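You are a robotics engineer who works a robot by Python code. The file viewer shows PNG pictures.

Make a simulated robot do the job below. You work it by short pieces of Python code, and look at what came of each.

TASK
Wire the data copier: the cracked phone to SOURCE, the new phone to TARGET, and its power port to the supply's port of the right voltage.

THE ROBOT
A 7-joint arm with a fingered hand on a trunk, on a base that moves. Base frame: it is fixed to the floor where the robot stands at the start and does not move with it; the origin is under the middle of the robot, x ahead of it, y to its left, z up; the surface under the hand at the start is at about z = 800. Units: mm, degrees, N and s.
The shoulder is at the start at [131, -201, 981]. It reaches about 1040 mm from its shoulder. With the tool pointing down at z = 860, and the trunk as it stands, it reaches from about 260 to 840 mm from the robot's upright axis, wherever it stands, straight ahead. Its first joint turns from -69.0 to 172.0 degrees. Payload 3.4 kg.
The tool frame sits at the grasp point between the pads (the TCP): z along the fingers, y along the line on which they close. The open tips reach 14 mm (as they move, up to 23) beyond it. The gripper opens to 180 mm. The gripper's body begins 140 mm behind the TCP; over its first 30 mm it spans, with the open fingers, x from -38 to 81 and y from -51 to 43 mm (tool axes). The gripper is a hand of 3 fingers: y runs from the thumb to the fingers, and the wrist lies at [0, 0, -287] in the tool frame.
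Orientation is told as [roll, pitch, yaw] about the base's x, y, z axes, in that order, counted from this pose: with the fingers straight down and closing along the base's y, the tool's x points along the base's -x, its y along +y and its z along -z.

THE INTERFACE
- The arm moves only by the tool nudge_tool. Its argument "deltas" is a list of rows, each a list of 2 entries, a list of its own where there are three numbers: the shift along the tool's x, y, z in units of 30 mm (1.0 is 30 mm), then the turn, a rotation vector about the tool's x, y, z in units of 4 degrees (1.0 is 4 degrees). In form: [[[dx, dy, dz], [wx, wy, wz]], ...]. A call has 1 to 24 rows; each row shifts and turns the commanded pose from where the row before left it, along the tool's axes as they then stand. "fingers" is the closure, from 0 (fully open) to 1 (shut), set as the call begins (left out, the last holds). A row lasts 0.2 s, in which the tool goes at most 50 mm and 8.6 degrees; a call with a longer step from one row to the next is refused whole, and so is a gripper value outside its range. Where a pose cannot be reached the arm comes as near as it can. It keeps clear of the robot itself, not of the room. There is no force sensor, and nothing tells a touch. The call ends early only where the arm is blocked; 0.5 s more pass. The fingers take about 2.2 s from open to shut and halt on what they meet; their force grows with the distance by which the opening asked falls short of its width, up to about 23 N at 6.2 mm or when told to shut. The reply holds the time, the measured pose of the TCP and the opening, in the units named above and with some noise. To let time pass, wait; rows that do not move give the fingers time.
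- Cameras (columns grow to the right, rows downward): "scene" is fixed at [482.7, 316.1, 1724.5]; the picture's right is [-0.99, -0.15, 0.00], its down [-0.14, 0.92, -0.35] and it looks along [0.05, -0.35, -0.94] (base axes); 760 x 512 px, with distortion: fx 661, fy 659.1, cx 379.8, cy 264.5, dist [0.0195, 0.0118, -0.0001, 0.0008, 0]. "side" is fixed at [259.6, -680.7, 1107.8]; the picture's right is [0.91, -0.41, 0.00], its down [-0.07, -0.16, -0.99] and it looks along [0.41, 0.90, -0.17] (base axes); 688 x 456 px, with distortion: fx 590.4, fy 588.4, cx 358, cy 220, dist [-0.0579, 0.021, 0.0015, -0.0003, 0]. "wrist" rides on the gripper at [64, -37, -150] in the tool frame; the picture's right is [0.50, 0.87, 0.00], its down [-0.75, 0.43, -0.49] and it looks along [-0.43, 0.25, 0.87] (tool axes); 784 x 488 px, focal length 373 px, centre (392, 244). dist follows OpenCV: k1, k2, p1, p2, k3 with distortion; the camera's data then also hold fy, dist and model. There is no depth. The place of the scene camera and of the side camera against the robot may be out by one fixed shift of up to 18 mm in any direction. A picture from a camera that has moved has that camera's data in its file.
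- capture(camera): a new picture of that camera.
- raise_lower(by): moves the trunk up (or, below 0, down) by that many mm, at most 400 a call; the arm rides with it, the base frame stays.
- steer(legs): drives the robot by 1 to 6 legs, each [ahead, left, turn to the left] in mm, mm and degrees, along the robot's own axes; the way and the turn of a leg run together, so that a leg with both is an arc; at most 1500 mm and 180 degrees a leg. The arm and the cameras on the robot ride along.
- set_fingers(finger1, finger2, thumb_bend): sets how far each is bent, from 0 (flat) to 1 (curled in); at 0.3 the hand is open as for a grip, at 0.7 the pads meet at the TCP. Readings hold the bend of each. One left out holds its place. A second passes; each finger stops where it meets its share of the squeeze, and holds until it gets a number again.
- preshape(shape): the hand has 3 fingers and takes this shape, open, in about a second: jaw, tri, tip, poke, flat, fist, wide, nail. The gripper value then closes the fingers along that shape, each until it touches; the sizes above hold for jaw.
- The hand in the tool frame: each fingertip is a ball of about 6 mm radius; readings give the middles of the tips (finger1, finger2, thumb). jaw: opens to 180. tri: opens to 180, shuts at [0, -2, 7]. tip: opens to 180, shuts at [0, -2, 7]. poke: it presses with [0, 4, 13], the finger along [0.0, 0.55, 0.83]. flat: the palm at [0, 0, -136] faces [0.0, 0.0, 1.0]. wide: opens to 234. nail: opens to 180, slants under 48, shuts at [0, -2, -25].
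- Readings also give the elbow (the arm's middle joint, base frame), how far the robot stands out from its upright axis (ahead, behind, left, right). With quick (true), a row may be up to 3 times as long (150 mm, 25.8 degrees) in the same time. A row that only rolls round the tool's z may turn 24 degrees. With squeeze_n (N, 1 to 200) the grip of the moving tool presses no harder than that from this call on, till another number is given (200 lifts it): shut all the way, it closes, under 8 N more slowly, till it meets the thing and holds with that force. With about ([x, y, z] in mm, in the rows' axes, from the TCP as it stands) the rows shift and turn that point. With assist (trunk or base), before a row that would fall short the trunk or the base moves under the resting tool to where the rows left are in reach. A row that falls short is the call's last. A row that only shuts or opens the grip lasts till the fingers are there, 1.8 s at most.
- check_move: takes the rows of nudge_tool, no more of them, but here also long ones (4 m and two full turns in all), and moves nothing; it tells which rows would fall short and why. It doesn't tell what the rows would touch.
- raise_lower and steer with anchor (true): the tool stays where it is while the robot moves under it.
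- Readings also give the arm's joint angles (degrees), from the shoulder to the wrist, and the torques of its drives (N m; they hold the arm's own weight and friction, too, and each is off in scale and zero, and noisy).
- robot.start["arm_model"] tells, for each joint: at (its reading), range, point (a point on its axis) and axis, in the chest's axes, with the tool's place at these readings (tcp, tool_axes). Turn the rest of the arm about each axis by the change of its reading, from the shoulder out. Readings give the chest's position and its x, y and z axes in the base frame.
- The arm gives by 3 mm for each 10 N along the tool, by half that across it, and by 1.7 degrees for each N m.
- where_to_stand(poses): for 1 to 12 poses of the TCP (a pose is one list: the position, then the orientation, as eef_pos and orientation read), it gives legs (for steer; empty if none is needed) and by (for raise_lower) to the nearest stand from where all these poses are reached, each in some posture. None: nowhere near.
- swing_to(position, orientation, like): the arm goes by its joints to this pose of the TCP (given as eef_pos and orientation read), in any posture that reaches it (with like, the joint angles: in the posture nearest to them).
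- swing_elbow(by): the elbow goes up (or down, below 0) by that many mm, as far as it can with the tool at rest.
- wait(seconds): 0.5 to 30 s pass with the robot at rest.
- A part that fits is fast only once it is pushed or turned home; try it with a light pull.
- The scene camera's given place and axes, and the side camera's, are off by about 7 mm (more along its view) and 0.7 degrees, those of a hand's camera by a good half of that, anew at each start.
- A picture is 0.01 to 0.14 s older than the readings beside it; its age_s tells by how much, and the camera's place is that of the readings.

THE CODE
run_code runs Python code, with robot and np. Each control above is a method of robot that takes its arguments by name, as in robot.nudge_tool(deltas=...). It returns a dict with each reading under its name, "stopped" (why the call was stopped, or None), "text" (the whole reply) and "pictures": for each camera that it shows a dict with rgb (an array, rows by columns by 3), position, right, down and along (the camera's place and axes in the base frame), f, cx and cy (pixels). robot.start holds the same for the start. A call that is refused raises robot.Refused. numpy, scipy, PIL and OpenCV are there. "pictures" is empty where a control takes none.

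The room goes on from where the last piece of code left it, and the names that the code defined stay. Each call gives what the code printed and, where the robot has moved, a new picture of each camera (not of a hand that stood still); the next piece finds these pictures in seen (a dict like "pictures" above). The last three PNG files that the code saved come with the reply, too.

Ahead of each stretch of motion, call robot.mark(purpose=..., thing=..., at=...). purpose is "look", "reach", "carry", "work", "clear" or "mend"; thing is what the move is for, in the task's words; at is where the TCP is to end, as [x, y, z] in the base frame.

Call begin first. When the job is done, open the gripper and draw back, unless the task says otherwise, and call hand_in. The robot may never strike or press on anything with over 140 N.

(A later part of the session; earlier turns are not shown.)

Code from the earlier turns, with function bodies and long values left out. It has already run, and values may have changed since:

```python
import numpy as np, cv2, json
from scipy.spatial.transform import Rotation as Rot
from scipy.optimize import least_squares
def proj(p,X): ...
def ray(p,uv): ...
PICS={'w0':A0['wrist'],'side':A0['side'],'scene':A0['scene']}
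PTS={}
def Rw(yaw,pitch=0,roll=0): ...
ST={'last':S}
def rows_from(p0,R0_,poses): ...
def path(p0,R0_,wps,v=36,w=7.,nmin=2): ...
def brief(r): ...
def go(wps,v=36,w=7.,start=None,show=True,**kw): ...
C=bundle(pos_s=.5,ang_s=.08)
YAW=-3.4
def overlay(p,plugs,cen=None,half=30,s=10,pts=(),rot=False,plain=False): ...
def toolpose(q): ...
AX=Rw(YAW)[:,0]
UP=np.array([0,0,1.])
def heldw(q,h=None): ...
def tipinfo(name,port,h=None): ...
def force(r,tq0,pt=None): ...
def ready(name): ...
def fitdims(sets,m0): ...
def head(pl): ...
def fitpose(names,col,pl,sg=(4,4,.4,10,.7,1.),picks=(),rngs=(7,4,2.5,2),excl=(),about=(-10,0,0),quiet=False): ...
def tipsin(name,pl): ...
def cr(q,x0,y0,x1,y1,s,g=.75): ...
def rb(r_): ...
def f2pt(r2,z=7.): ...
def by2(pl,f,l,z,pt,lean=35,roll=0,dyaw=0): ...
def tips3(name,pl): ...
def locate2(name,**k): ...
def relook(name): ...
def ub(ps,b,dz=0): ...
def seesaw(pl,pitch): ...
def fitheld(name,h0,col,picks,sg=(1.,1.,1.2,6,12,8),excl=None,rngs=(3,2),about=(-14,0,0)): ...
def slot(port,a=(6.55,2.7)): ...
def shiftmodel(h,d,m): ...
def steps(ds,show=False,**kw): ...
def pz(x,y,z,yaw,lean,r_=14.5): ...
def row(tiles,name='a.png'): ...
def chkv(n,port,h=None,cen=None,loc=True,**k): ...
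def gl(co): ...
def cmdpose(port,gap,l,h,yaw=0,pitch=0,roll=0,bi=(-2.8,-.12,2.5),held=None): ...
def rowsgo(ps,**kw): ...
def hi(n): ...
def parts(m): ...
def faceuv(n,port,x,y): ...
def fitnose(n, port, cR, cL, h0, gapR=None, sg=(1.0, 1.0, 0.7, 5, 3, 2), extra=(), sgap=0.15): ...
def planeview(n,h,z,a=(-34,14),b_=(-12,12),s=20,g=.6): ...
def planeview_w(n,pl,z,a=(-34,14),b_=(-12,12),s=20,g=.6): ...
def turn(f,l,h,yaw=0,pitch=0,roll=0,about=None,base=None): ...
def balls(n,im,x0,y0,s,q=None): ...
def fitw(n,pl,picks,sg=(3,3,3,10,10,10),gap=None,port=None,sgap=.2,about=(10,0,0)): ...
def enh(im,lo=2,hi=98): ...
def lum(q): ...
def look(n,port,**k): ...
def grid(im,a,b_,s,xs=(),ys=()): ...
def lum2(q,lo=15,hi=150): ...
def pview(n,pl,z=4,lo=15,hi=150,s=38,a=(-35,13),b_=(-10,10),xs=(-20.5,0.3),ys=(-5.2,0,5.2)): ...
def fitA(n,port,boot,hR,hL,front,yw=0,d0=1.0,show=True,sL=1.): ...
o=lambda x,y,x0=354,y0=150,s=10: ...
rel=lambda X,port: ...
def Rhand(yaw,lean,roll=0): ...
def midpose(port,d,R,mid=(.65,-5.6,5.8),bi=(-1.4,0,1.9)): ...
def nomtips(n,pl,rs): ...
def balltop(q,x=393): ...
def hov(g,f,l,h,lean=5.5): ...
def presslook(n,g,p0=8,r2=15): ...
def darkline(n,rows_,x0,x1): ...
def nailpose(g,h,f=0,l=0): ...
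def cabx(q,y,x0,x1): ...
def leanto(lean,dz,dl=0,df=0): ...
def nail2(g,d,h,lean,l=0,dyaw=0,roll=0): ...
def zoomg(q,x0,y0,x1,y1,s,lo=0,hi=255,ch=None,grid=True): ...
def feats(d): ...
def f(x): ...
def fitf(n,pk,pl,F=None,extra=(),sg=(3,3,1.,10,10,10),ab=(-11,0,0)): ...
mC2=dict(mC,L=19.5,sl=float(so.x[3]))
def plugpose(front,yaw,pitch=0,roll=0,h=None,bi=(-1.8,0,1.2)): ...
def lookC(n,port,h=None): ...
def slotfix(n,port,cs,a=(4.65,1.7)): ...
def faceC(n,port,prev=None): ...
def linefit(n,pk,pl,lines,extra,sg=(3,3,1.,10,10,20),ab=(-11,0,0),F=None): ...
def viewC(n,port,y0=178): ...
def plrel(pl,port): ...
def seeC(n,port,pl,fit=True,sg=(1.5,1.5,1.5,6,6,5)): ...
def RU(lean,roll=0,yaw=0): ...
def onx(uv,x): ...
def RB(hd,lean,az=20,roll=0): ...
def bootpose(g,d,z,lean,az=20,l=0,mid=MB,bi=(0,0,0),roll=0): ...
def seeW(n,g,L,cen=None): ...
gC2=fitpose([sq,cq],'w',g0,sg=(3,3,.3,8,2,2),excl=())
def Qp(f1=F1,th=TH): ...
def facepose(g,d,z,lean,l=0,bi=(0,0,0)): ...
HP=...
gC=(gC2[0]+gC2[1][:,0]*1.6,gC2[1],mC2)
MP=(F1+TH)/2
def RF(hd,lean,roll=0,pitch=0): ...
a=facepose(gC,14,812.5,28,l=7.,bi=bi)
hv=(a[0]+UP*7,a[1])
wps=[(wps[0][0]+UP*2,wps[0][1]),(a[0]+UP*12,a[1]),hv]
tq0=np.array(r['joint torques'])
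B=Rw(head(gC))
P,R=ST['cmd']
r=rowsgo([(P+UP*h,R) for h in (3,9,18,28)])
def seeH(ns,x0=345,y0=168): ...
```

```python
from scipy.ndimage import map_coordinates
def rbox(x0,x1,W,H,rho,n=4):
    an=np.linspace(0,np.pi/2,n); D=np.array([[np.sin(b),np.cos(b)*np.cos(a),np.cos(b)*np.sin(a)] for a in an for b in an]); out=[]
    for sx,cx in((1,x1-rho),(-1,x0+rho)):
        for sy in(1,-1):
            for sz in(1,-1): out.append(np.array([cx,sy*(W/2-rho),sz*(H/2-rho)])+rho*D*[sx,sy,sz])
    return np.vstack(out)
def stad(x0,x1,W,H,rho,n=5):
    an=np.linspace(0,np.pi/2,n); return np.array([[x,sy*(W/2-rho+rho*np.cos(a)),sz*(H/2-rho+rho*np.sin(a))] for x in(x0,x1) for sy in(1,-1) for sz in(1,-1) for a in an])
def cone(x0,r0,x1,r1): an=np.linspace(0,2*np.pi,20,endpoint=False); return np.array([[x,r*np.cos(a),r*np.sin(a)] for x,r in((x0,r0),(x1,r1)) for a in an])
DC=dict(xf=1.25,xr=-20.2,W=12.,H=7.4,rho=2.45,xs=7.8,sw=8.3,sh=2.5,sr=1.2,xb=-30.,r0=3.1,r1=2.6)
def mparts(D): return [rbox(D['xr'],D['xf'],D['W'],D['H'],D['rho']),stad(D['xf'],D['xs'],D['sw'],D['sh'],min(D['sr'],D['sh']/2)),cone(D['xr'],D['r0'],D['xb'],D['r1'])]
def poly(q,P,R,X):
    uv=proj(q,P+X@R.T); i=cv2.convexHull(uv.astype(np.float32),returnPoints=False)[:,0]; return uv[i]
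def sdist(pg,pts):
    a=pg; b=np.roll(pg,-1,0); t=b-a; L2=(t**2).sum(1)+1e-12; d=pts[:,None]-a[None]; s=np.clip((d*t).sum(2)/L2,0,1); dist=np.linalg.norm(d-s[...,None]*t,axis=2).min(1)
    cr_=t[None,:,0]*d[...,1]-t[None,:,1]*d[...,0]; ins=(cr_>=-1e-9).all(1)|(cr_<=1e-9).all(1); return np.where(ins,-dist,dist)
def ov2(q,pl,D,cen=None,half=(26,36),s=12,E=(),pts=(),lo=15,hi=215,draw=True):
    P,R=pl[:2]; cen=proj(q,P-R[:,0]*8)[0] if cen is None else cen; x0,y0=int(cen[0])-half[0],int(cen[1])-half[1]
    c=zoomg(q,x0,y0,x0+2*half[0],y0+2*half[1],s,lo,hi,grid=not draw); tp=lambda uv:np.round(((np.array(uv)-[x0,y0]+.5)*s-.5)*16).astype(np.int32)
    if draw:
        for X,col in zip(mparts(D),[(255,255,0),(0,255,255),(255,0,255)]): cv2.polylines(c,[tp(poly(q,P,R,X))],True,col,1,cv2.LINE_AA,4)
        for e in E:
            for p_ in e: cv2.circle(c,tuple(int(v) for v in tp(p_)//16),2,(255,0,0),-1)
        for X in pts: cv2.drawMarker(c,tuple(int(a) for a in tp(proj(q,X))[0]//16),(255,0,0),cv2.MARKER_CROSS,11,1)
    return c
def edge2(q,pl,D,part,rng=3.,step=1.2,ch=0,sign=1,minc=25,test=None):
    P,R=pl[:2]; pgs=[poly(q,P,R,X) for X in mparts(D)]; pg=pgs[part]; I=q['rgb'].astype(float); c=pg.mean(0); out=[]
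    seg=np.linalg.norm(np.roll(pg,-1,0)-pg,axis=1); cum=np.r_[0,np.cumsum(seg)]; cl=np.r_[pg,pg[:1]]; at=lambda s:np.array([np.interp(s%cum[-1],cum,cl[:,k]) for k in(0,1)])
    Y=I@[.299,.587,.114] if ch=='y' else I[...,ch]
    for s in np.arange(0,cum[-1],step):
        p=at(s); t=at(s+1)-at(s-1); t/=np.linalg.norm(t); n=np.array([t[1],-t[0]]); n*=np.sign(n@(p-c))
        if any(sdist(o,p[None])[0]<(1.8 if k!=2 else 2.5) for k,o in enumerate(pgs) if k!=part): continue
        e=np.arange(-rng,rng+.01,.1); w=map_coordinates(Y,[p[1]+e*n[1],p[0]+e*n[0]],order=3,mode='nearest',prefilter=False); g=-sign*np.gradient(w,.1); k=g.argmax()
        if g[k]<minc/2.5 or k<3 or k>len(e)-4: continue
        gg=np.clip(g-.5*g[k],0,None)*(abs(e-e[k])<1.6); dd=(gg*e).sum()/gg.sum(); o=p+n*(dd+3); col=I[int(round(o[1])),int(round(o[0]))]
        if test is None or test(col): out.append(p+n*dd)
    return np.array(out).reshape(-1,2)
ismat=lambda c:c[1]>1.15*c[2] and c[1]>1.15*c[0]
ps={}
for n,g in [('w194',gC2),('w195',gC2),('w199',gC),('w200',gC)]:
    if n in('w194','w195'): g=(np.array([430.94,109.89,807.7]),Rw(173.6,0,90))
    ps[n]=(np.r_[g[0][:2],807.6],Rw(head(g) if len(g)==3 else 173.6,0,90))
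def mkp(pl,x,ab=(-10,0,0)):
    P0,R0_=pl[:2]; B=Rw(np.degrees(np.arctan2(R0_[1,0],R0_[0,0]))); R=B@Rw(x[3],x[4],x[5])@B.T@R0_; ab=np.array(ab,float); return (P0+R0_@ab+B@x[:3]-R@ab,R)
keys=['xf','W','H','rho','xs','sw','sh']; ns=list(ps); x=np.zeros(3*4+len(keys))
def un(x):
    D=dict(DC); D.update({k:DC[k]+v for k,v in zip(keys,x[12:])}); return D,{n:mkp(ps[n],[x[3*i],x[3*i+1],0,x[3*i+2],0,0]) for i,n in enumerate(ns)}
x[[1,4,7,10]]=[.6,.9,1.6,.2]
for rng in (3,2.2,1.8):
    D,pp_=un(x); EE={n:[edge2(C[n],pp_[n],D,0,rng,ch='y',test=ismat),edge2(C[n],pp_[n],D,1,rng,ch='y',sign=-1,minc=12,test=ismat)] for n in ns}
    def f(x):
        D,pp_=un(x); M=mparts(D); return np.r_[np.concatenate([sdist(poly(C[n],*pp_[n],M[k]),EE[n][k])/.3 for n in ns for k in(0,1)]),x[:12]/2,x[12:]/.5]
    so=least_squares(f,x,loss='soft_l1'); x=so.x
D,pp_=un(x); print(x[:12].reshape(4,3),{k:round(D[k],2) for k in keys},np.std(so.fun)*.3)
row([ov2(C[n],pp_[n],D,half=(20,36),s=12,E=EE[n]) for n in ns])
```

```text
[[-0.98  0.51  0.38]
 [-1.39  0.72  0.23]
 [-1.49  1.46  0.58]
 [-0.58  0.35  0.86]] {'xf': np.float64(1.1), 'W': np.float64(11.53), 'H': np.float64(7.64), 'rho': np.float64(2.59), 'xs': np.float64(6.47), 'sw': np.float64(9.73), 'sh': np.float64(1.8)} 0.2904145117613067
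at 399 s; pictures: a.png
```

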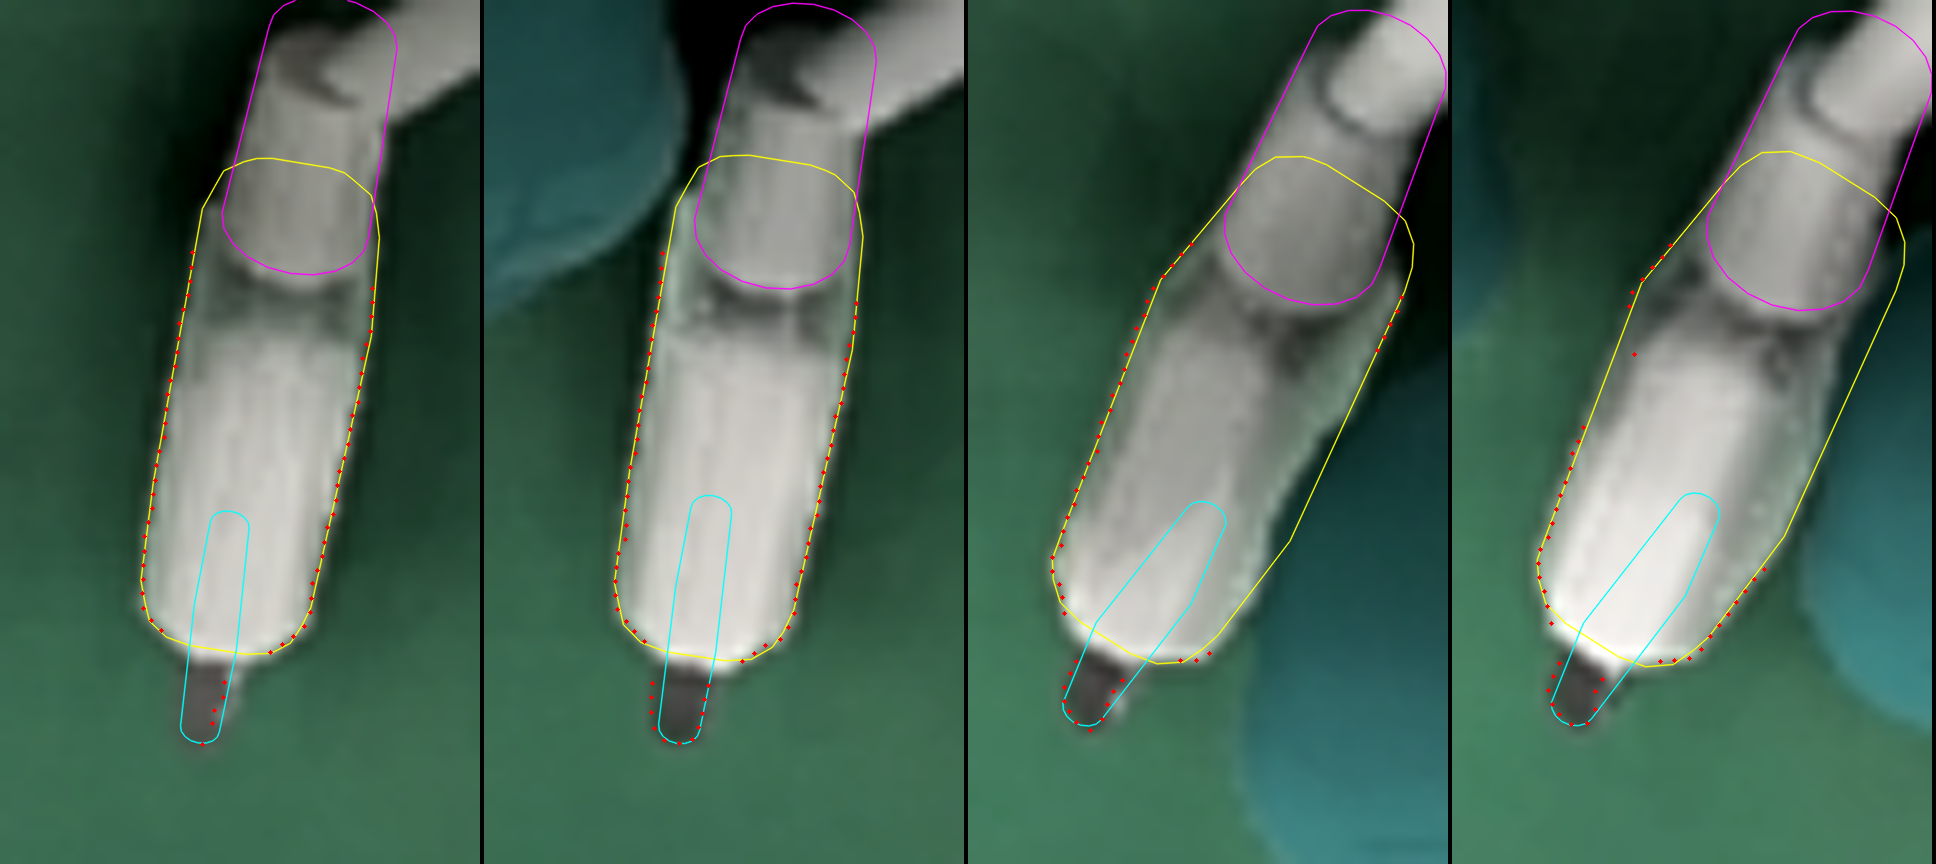

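```python
DW=dict(D); DW.update(xs=7.0,sw=8.9,sh=2.2,xb=-28.6,xr=-19.9)
p200=pp_['w200']; Pt,Rt=toolpose(C['w200']); P2,R2=toolpose(C['w202'])
h0=(Rt.T@(p200[0]-Pt),Rt.T@p200[1]); pg=(P2+R2@h0[0],R2@h0[1]); pg=mkp(pg,[.3,4.,0,-1,0,0])
q=C['w202']; y=np.zeros(6)
for rng in (3,2.2,1.8):
    pl_=mkp(pg,y); EE=[edge2(q,pl_,D,0,rng,ch='y',test=ismat),edge2(q,pl_,D,1,rng,ch='y',sign=-1,minc=12,test=ismat)]
    so=least_squares(lambda y:np.r_[np.concatenate([sdist(poly(q,*mkp(pg,y),mparts(D)[k]),EE[k])/.3 for k in(0,1)]),y/[1,3,1,5,3,5]],y,loss='soft_l1'); y=so.x
pl_=mkp(pg,y); print(y,np.sqrt(np.diag(np.linalg.inv(so.jac.T@so.jac))))
s0,c0=ready('w200'); s2,c2=ready('w202')
row([ov2(C['w200'],p200,DW,half=(20,36),s=12),ov2(q,pl_,DW,half=(20,36),s=12,E=EE),ov2(C['w200'],p200,DW,half=(20,36),s=12,draw=False),ov2(q,pl_,DW,half=(20,36),s=12,draw=False)])
row([ov2(s0,p200,DW,half=(14,9),s=17,hi=255),ov2(s2,pl_,DW,half=(14,9),s=17,hi=255),ov2(c0,p200,DW,half=(14,9),s=17,hi=255),ov2(c2,pl_,DW,half=(14,9),s=17,hi=255)],'b.png')
```

```text
[0. 0. 0. 0. 0. 0.] [1. 3. 1. 5. 3. 5.]
at 399 s; pictures: a.png, b.png
```

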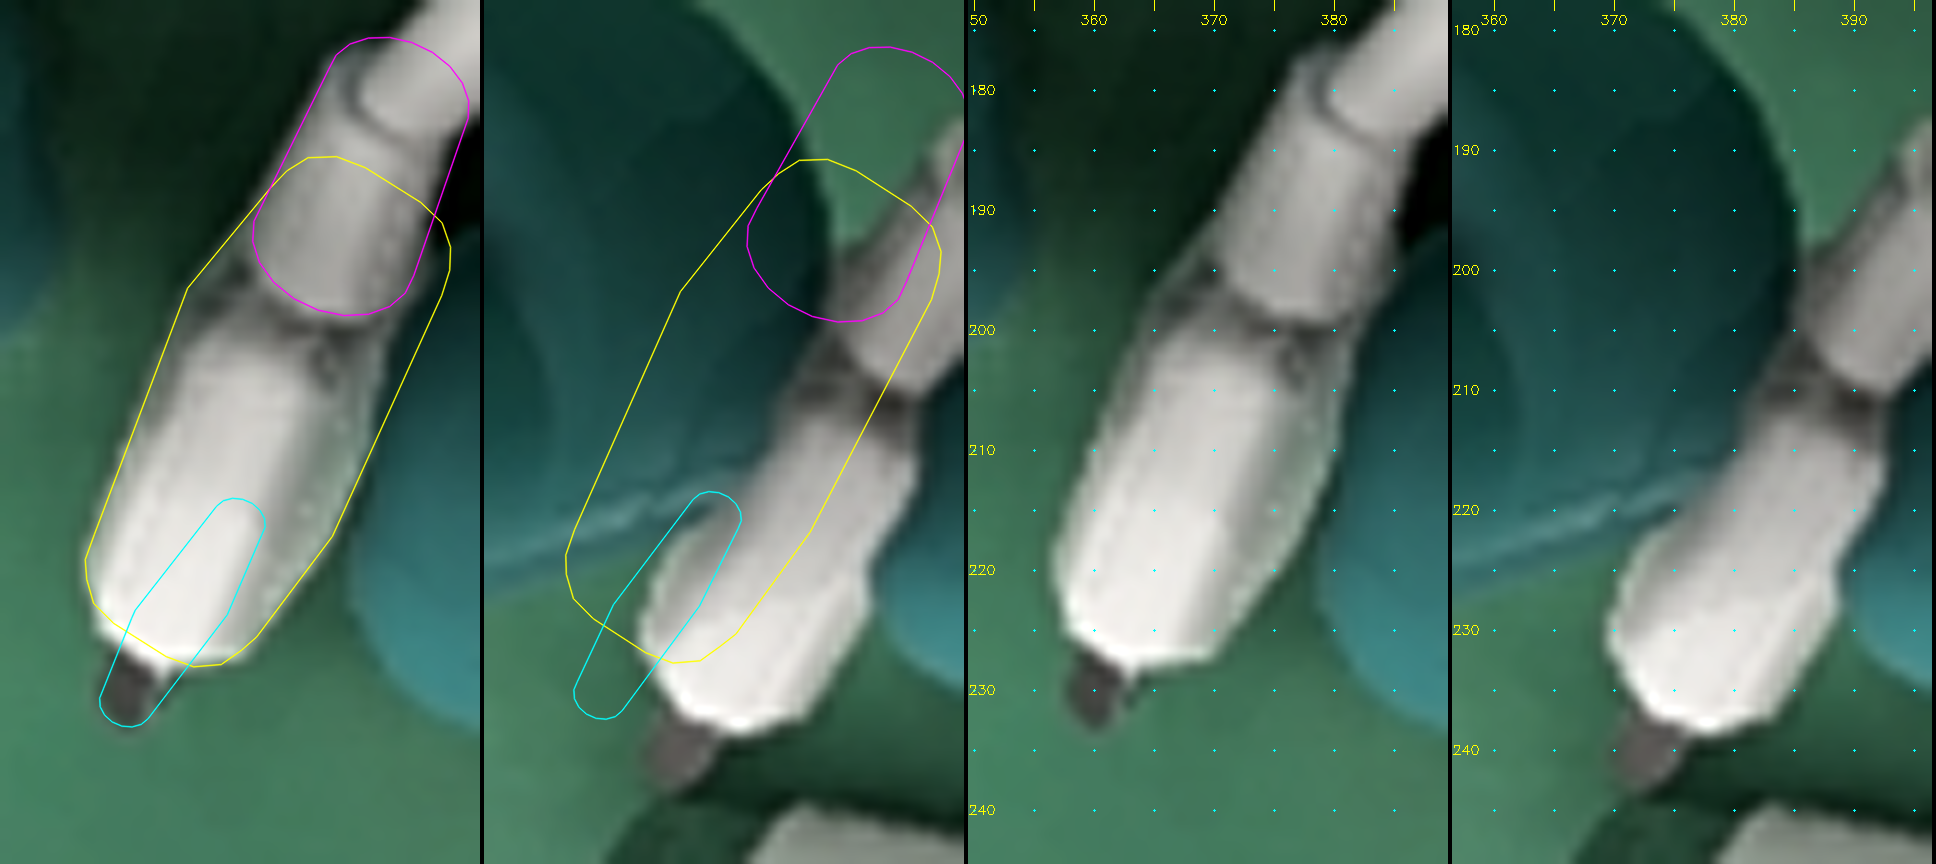

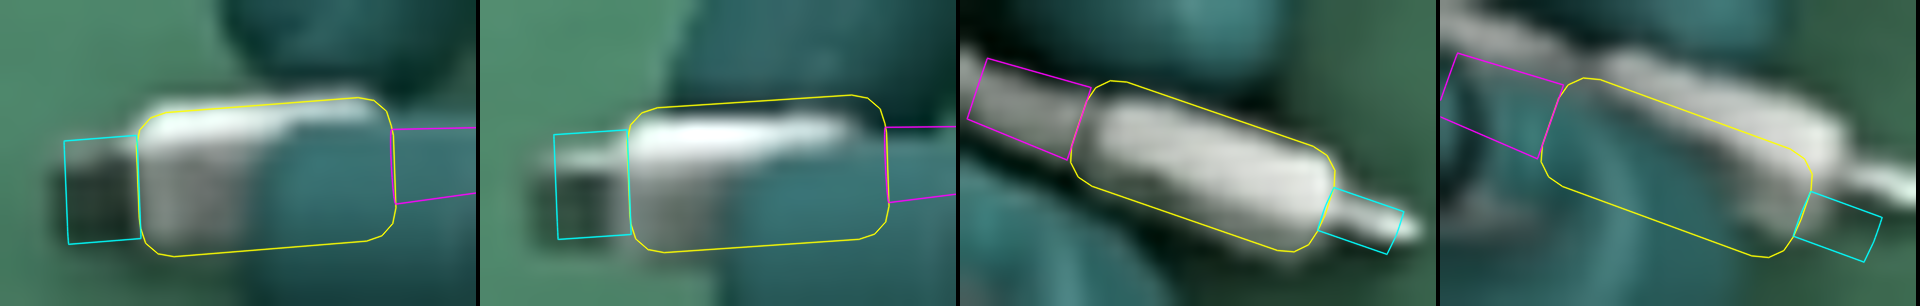

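```python
def fith(n,pg,picks,D=D,sg=(2,3,2,8,6,10),rngs=(2.5,2,1.6),test=ismat,extra=(),shell=True,parts_=(0,1)):
    q=C[n]; y=np.zeros(6)
    def pr(y):
        P,R=mkp(pg,y); return np.concatenate([(proj(c_,P+R@np.array(X,float))[0]-uv)/s for c_,X,uv,s in picks])
    y=least_squares(lambda y:np.r_[pr(y),y/sg],y).x
    for rng in rngs:
        pl_=mkp(pg,y); EE=[edge2(q,pl_,D,0,rng,ch='y',test=test),edge2(q,pl_,D,1,rng,ch='y',sign=-1,minc=12,test=test) if shell else np.zeros((0,2))]
        so=least_squares(lambda y:np.r_[np.concatenate([sdist(poly(q,*mkp(pg,y),mparts(D)[k]),EE[k])/(.3,.5)[k] for k in(0,1)]),pr(y),y/sg],y,loss='soft_l1'); y=so.x
    print('y',y,'sd',np.sqrt(np.diag(np.linalg.inv(so.jac.T@so.jac))),'picks',pr(y).round(1),[len(e) for e in EE]); return mkp(pg,y),EE
def back(q,pl,uv,X0):
    # the point of the plug near X0 that shows at uv in a picture with a known pose
    X=pl[0]+pl[1]@np.array(X0,float); d=ray(q,uv); d=d/np.linalg.norm(d); Y=q['position']+d*((X-q['position'])@d); return (Y-pl[0])@pl[1]
q0_=C['w200']
fS=back(q0_,p200,(360,231.5),(6.5,4.1,0)); fB=back(q0_,p200,(377,199.5),(-20,3.1,0)); fE=back(q0_,p200,(381,183.3),(-28.6,2.6,0)); print(fS,fB,fE)
row([zoomg(C['w200'],365,170,400,206,26,15,215),zoomg(C['w202'],378,181,413,217,26,15,215)])
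row([zoomg(s0,230,316,248,332,26,15,255),zoomg(s2,230,301,248,317,26,15,255),zoomg(c0,434,360,452,376,26,15,255),zoomg(c2,438,350,456,366,26,15,255)],'b.png')
```

```text
[ 6.4   3.91 -0.19] [-19.75   3.07  -1.59] [-28.89   2.23  -0.29]
at 399 s; pictures: a.png, b.png
```

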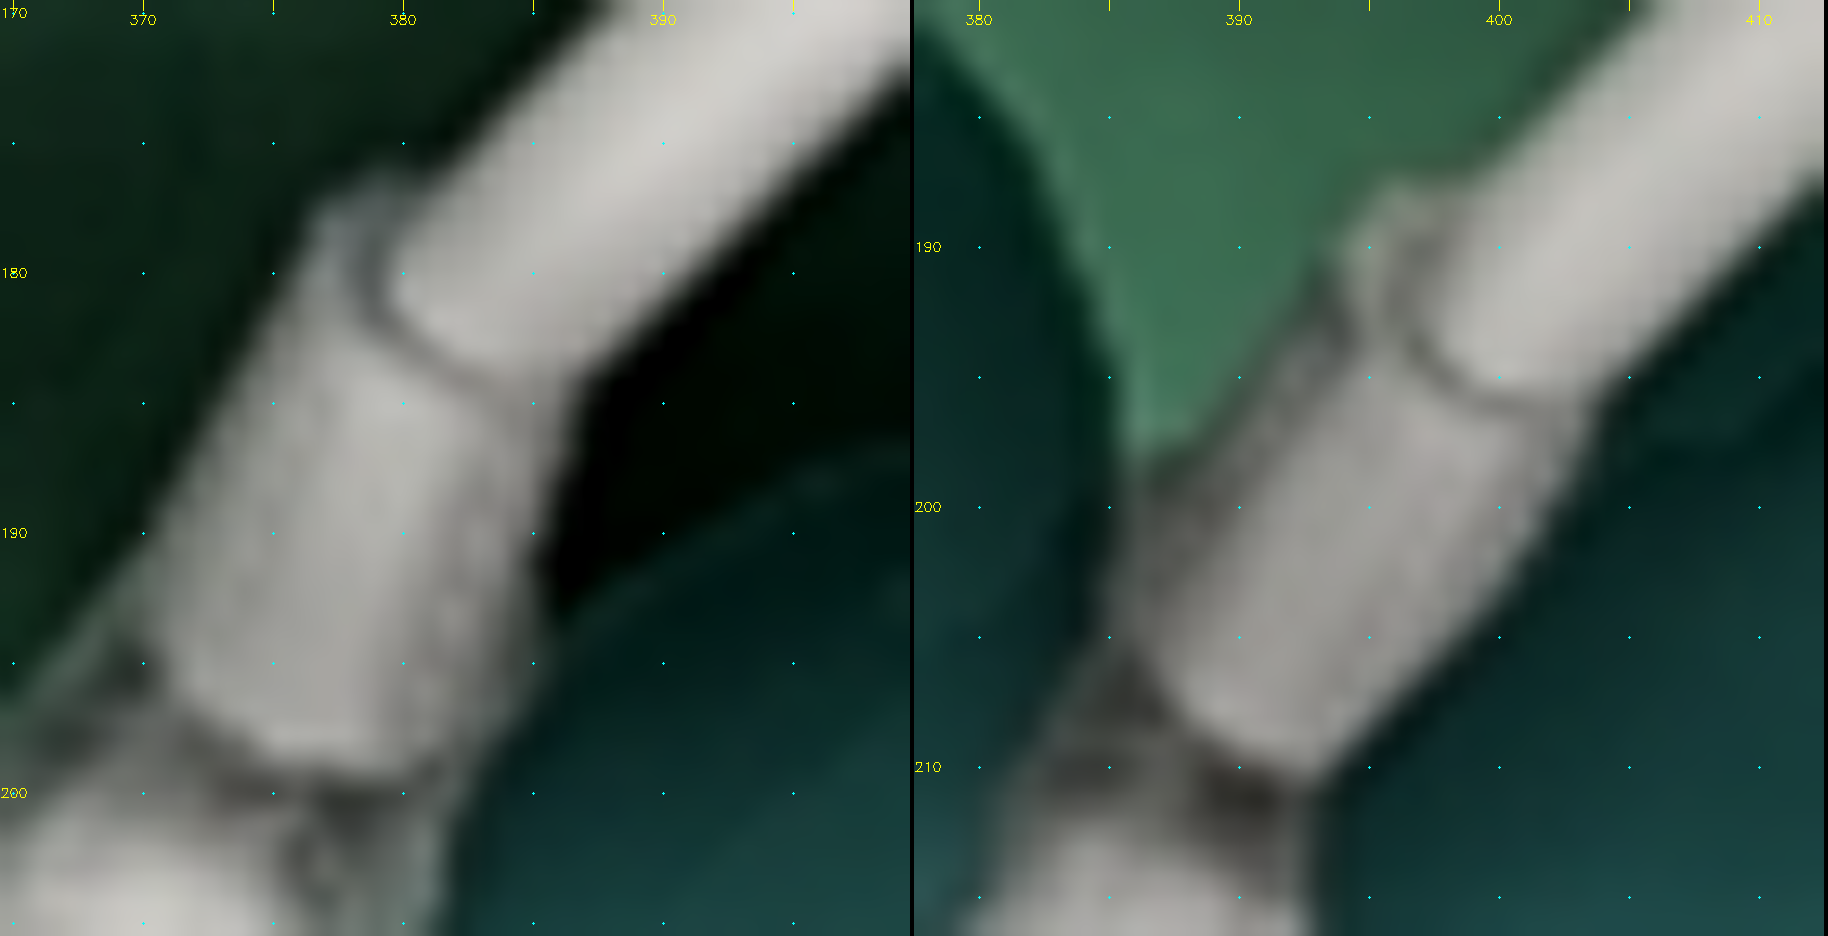

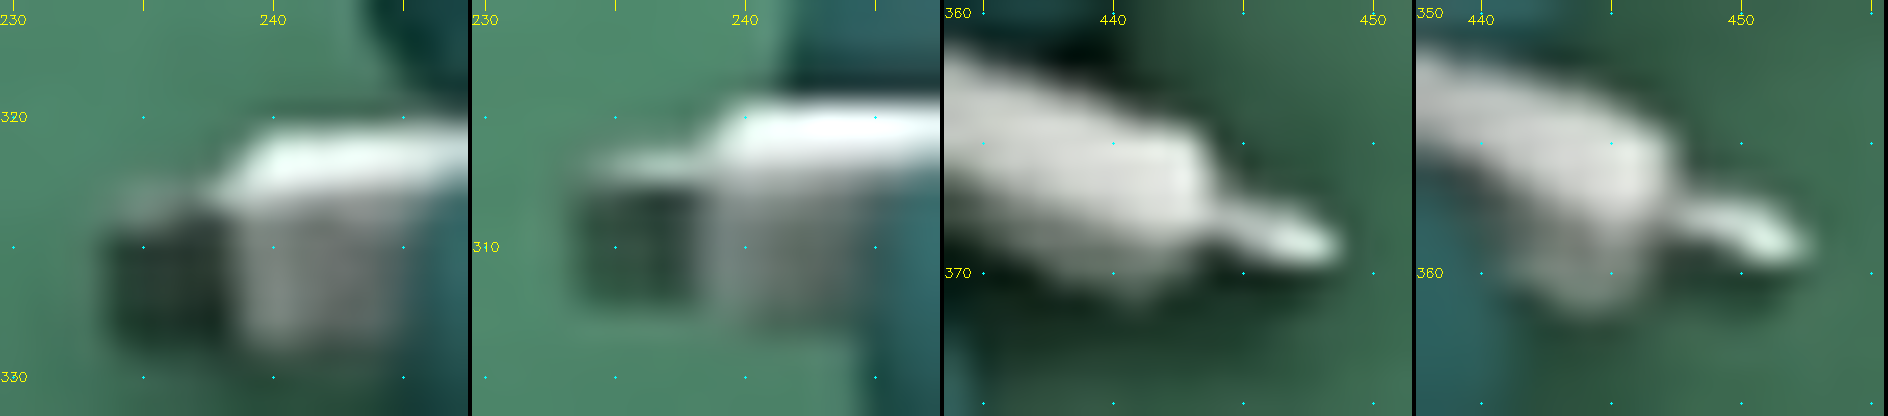

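```python
q=C['w202']
fB=back(q0_,p200,(373.5,197.7),(-20,3.1,0)); fE=back(q0_,p200,(380.3,182.6),(-28.6,2.6,0))
sS=back(s0,p200,(233.5,326.5),(7,0,0)); cS=back(c0,p200,(447.3,368.8),(6,4,0))
pk=[(q,fS,(372.4,241.3),.6),(q,fB,(388.7,208.6),.6),(q,fE,(397.6,194.7),.6),(s2,sS,(233.5,310.0),.6),(c2,cS,(451.3,358.8),.6)]
pl_,EE=fith('w202',pg,pk,shell=False)
print(Rot.from_matrix(pl_[1]).as_euler('ZYX',degrees=True))
P2,R2=toolpose(q); HW=(R2.T@(pl_[0]-P2),R2.T@pl_[1]); T=P2+PICS['w202']['tips'][[0,2]]@R2.T; print('tips in plug',((T-pl_[0])@pl_[1]).round(1).tolist())
row([ov2(q,pl_,DW,half=(22,36),s=14,E=EE),ov2(q,pl_,DW,half=(22,36),s=14,draw=False),np.vstack([ov2(s2,pl_,DW,half=(14,9),s=22,hi=255),ov2(c2,pl_,DW,half=(14,9),s=22,hi=255)])])
```

```text
y [ 0.99  4.01 -0.08 -0.64 -1.51  0.09] sd [0.57 0.11 0.44 0.55 0.78 1.84] picks [-0.9  0.3  0.5  0.7 -0.7 -0.2 -0.2 -0.4 -1.  -0.2] [19, 0]
[168.36  -1.51  90.01]
tips in plug [[-14.2, -0.3, -6.0], [-13.3, 0.6, 8.0]]
at 399 s; pictures: a.png
```

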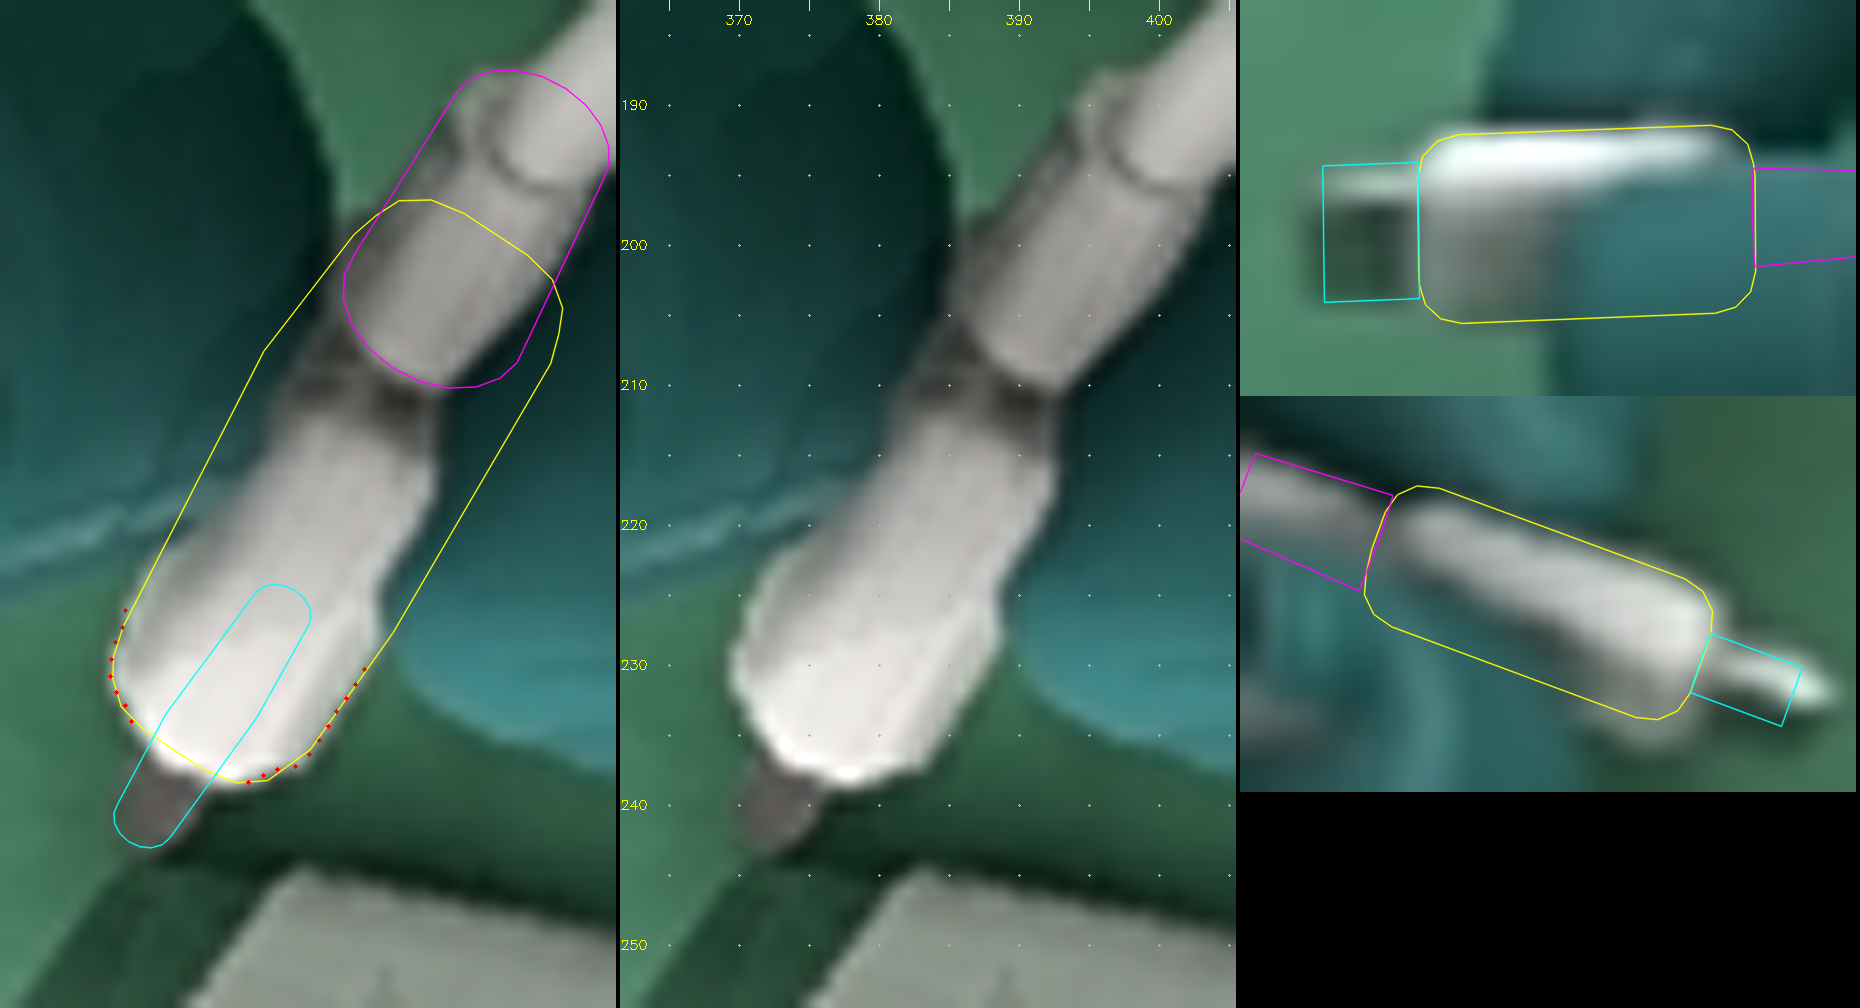

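```python
HW=(HW[0],HW[1]@Rw(0,0,180)); HELD=(HW[0],HW[1],mC2)
def wp(front,yaw,pitch=0,roll=0,bi=(-1.8,.5,1.5)): return plugpose(front,yaw,pitch,roll,h=HELD,bi=bi)
P,R=ST['cmd']; print(Rot.from_matrix(R@HELD[1]).as_euler('ZYX',degrees=True))
Y=PTS['pyel']
W=[wp((450,160,866),138,0,-86),wp((510,238,878),90,0,-68),wp((592,290,878),42,0,-36),wp(Y-AX*34+UP*20,YAW,0,0)]
pp=path(P,R,W,36,7.8); print(len(pp))
hp=np.array([HP[k] for k in ('thK','thB','f1K2','f2tip','cam','wrist')])
for p_,R_ in pp[::3]+pp[-1:]: print((p_+hp@R_.T).round(0).astype(int).tolist())
print(robot.check_move(deltas=rows_from(P,R,W))['text'])
r=rowsgo(pp[:15]); print(r['fingertips'],r['joint angles']); PP2=pp[15:]
locate2('w203'); row([zoomg(C[n],355,175,415,255,11,15,215) for n in ('w202','w203')])
```

```text
[168.71  -1.43 -89.66]
28
[[492, 124, 916], [506, 77, 964], [470, 69, 847], [322, 56, 895], [568, 61, 947], [551, -8, 1085]]
[[511, 145, 938], [509, 98, 989], [470, 98, 872], [328, 140, 920], [560, 61, 972], [522, 8, 1113]]
[[535, 163, 944], [521, 123, 998], [474, 132, 885], [362, 225, 940], [554, 69, 980], [513, 39, 1127]]
[[560, 178, 942], [540, 147, 1000], [484, 168, 893], [420, 297, 953], [549, 84, 984], [520, 76, 1137]]
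[[581, 184, 933], [561, 160, 995], [499, 202, 897], [494, 343, 963], [546, 98, 979], [542, 97, 1134]]
[[599, 187, 916], [585, 163, 979], [522, 233, 900], [575, 360, 973], [547, 111, 963], [572, 92, 1116]]
[[609, 190, 900], [600, 164, 963], [550, 259, 904], [654, 354, 971], [546, 128, 953], [591, 84, 1095]]
[[613, 195, 875], [600, 159, 933], [578, 275, 901], [710, 319, 970], [537, 143, 923], [577, 56, 1046]]
[[615, 210, 846], [595, 166, 895], [607, 288, 892], [750, 275, 954], [530, 172, 890], [547, 50, 985]]
[[619, 225, 827], [592, 178, 870], [629, 294, 885], [768, 242, 933], [529, 198, 870], [524, 61, 944]]
[[619, 225, 827], [592, 178, 870], [629, 294, 885], [768, 242, 933], [529, 198, 870], [524, 61, 944]]
every row is in reach
fingertips at the last pose, as now bent (base frame): [[664.0, 304.0, 867.0], [768.0, 241.0, 934.0], [665.0, 303.0, 853.0]]
[[1.6, 5.2, 5.8], [-120.0, 68.9, -16.4], [-0.1, -10.3, 7.8]] [128.6, 32.6, -104.4, 62.9, -43.6, 80.4, 58.5]
w203 []
w203 tool [537.99 249.17 884.45] minus cmd [-0.52 -0.55  1.94] [ 0.37 -0.13 -0.26]
at 403 s; pictures: scene, wrist, side, a.png
```

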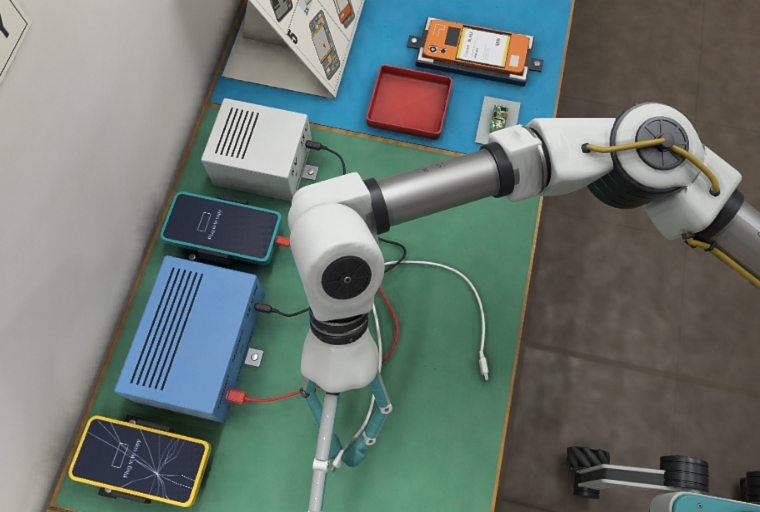

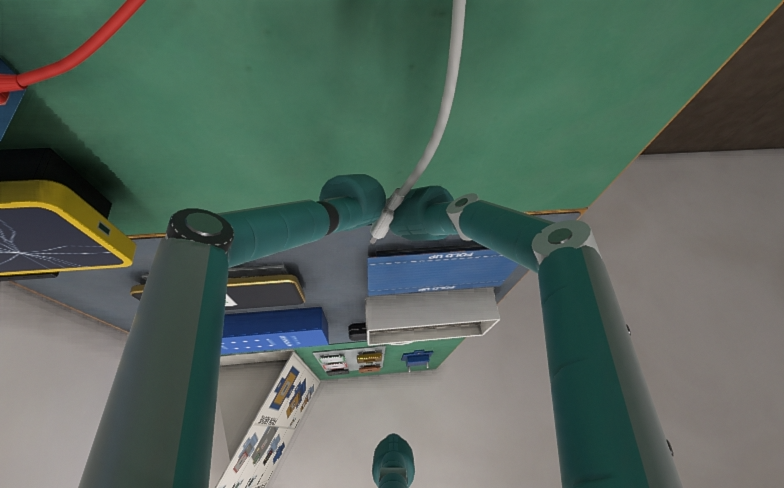

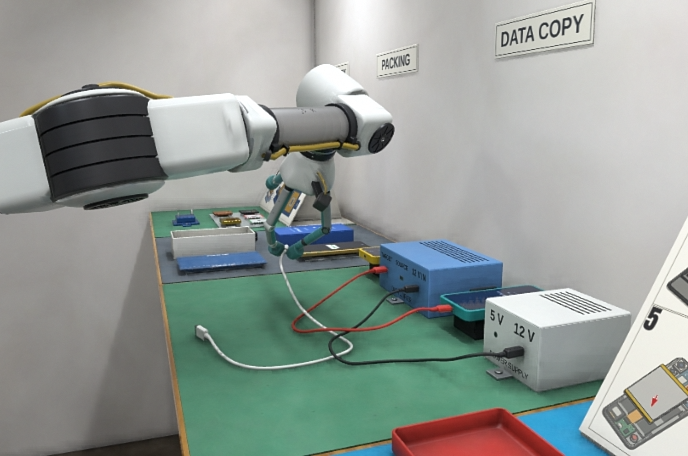

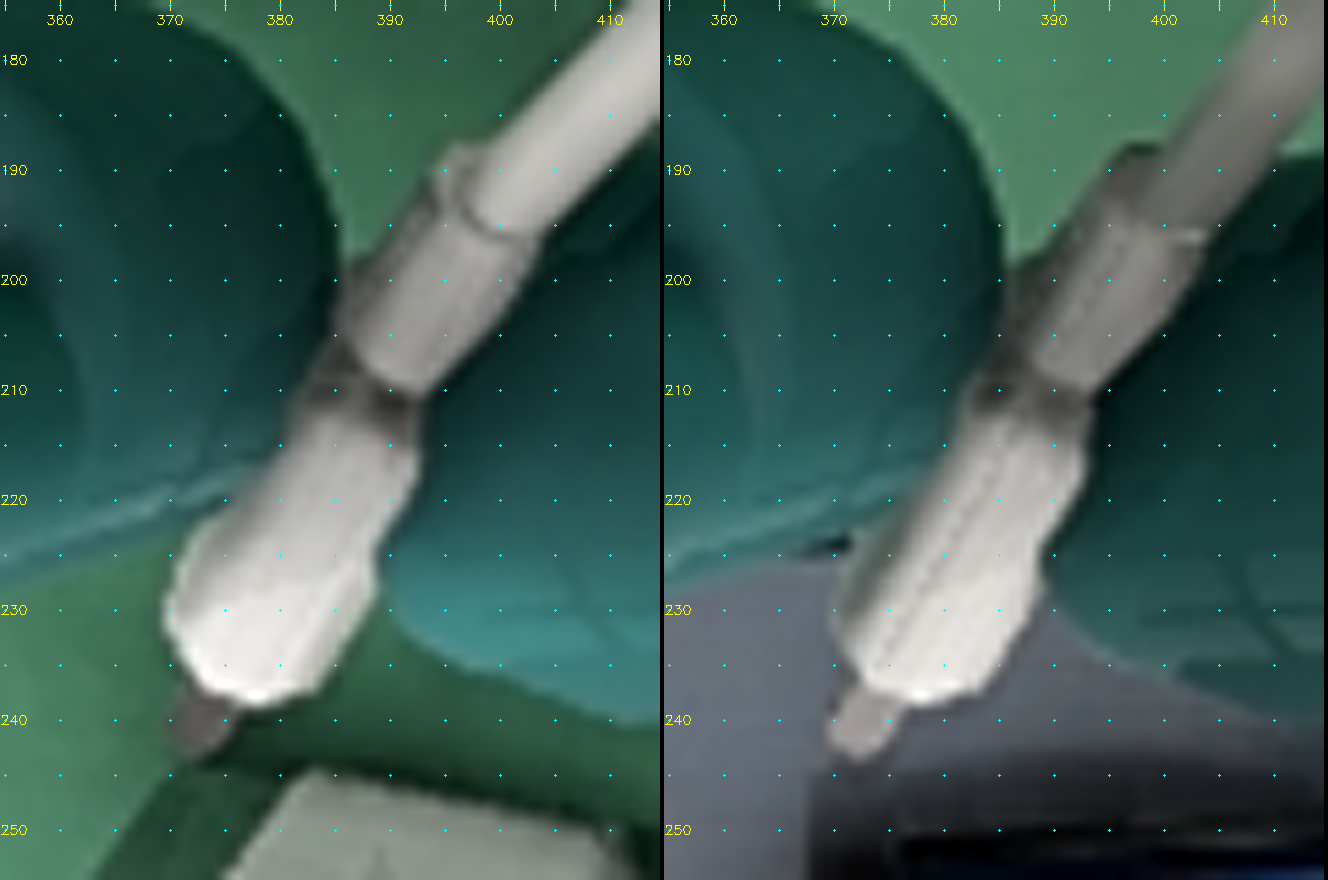

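```python
r=rowsgo(PP2); brief(r); tq0=np.array(r['joint torques'])
locate2('w204'); row([zoomg(C[n],355,175,415,255,11,15,215) for n in ('w203','w204')])
```

```text
{'stopped': None, 'clock': 406.0, 'eef_pos': [661.2, 298.9, 867.2], 'orientation': [74.0, 0.6, -30.3], 'bend': [0.71, 0.0, 0.69], 'fingertips': [[1.6, 5.2, 5.8], [-120.0, 68.9, -16.4], [-0.1, -10.3, 7.8]], 'joint angles': [106.7, 43.1, -95.4, 81.9, -22.9, 21.0, 105.8], 'joint torques': [24.36, 0.51, 10.39, -0.73, 0.48, -0.23, -0.08], 'elbow': [230.9, -155.9, 949.2]}
w204 [('cAR', 0.92, [-0.8, -0.2])]
cost 0.9 n 1
w204 tool [660.84 299.77 866.69] minus cmd [-1.46  0.9   3.42] [ 0.34  0.09 -0.06]
at 406 s; pictures: scene, wrist, side, a.png
```

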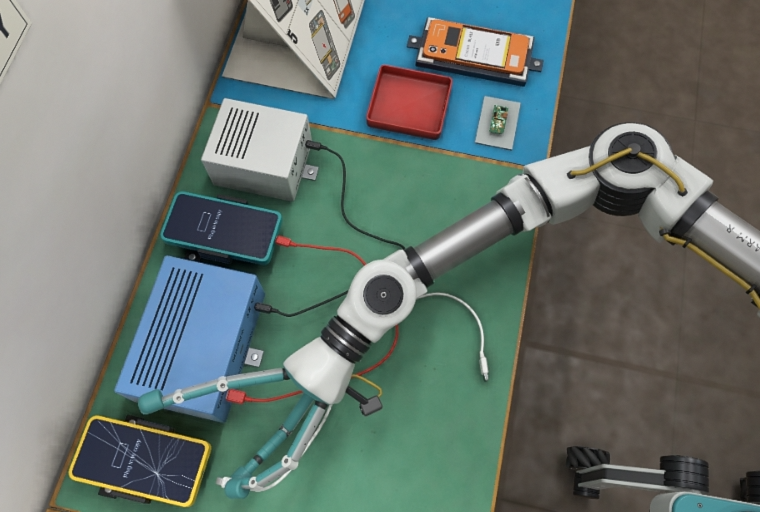

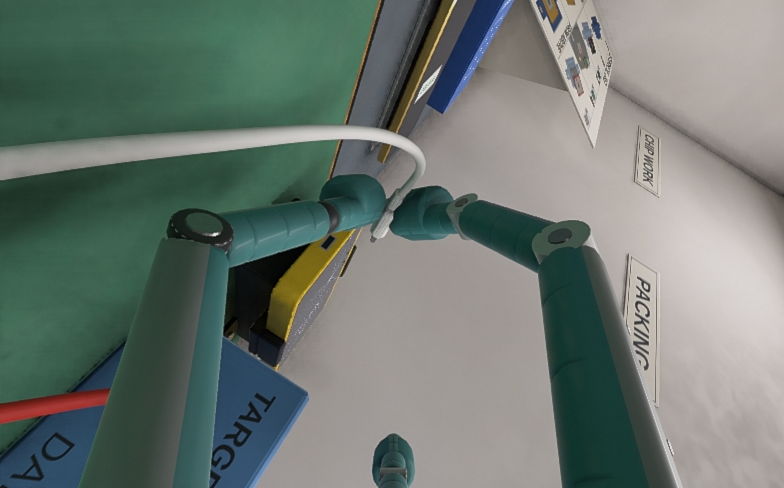

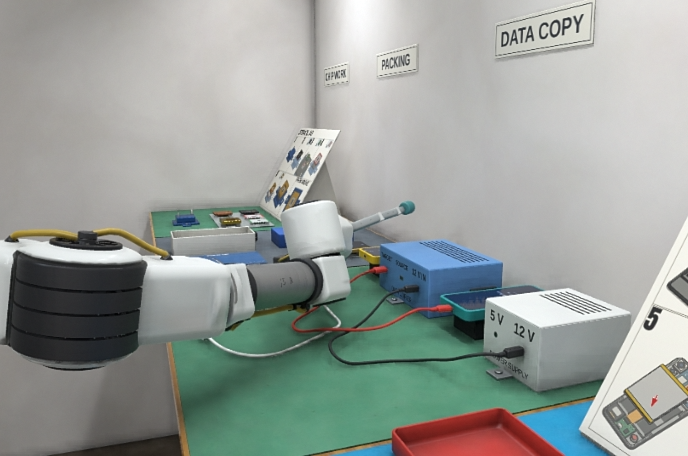

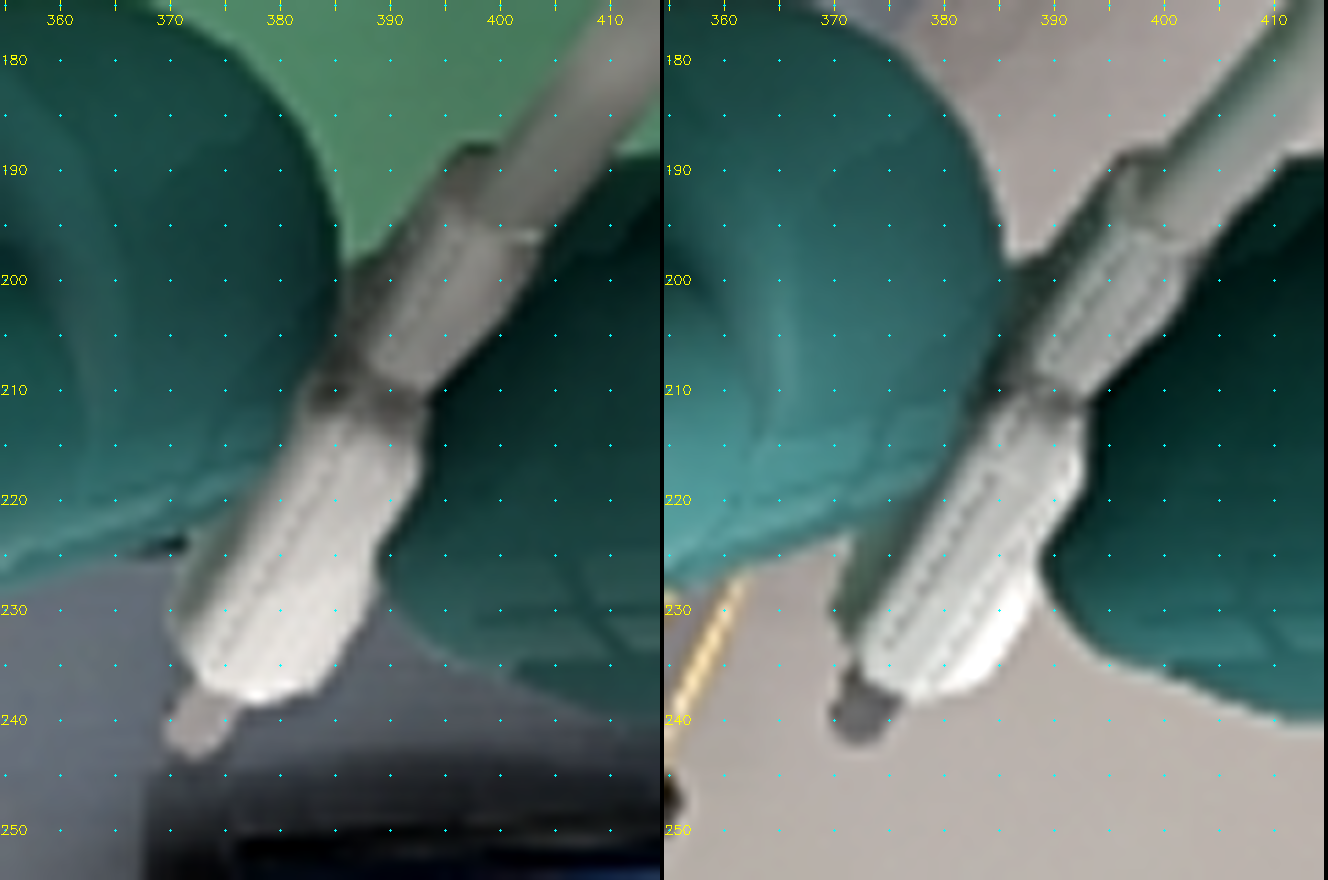

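```python
q=C['w204']; sq,cq=ready('w204'); pl=heldw(q); tipinfo('w204','pyel'); pts=slot('pyel',(4.65,1.7))
u=proj(q,Y)[0].astype(int)
row([ov2(q,pl,DW,cen=u+[28,-14],half=(56,36),s=10,pts=pts),zoomg(q,u[0]-16,u[1]-18,u[0]+16,u[1]+18,24,15,215)])
row([ov2(cq,pl,DW,cen=(222,480),half=(30,20),s=16,pts=pts,hi=255),ov2(cq,pl,DW,cen=(222,480),half=(30,20),s=16,draw=False,hi=255)],'b.png')
P,R=toolpose(q); print({k:(P+R@v).round(0).tolist() for k,v in HP.items()})
```

```text
tip: gap 25.87 left 0.42 up 21.90 ypr [-0.06  0.11  0.33]
{'thK': [617.0, 226.0, 830.0], 'thB': [590.0, 179.0, 872.0], 'f1K2': [628.0, 295.0, 889.0], 'f1K1': [594.0, 270.0, 910.0], 'f2tip': [767.0, 242.0, 936.0], 'f2K': [691.0, 201.0, 931.0], 'cam': [528.0, 199.0, 873.0], 'palm': [593.0, 183.0, 905.0], 'wrist': [522.0, 61.0, 946.0]}
at 406 s; pictures: a.png, b.png
```

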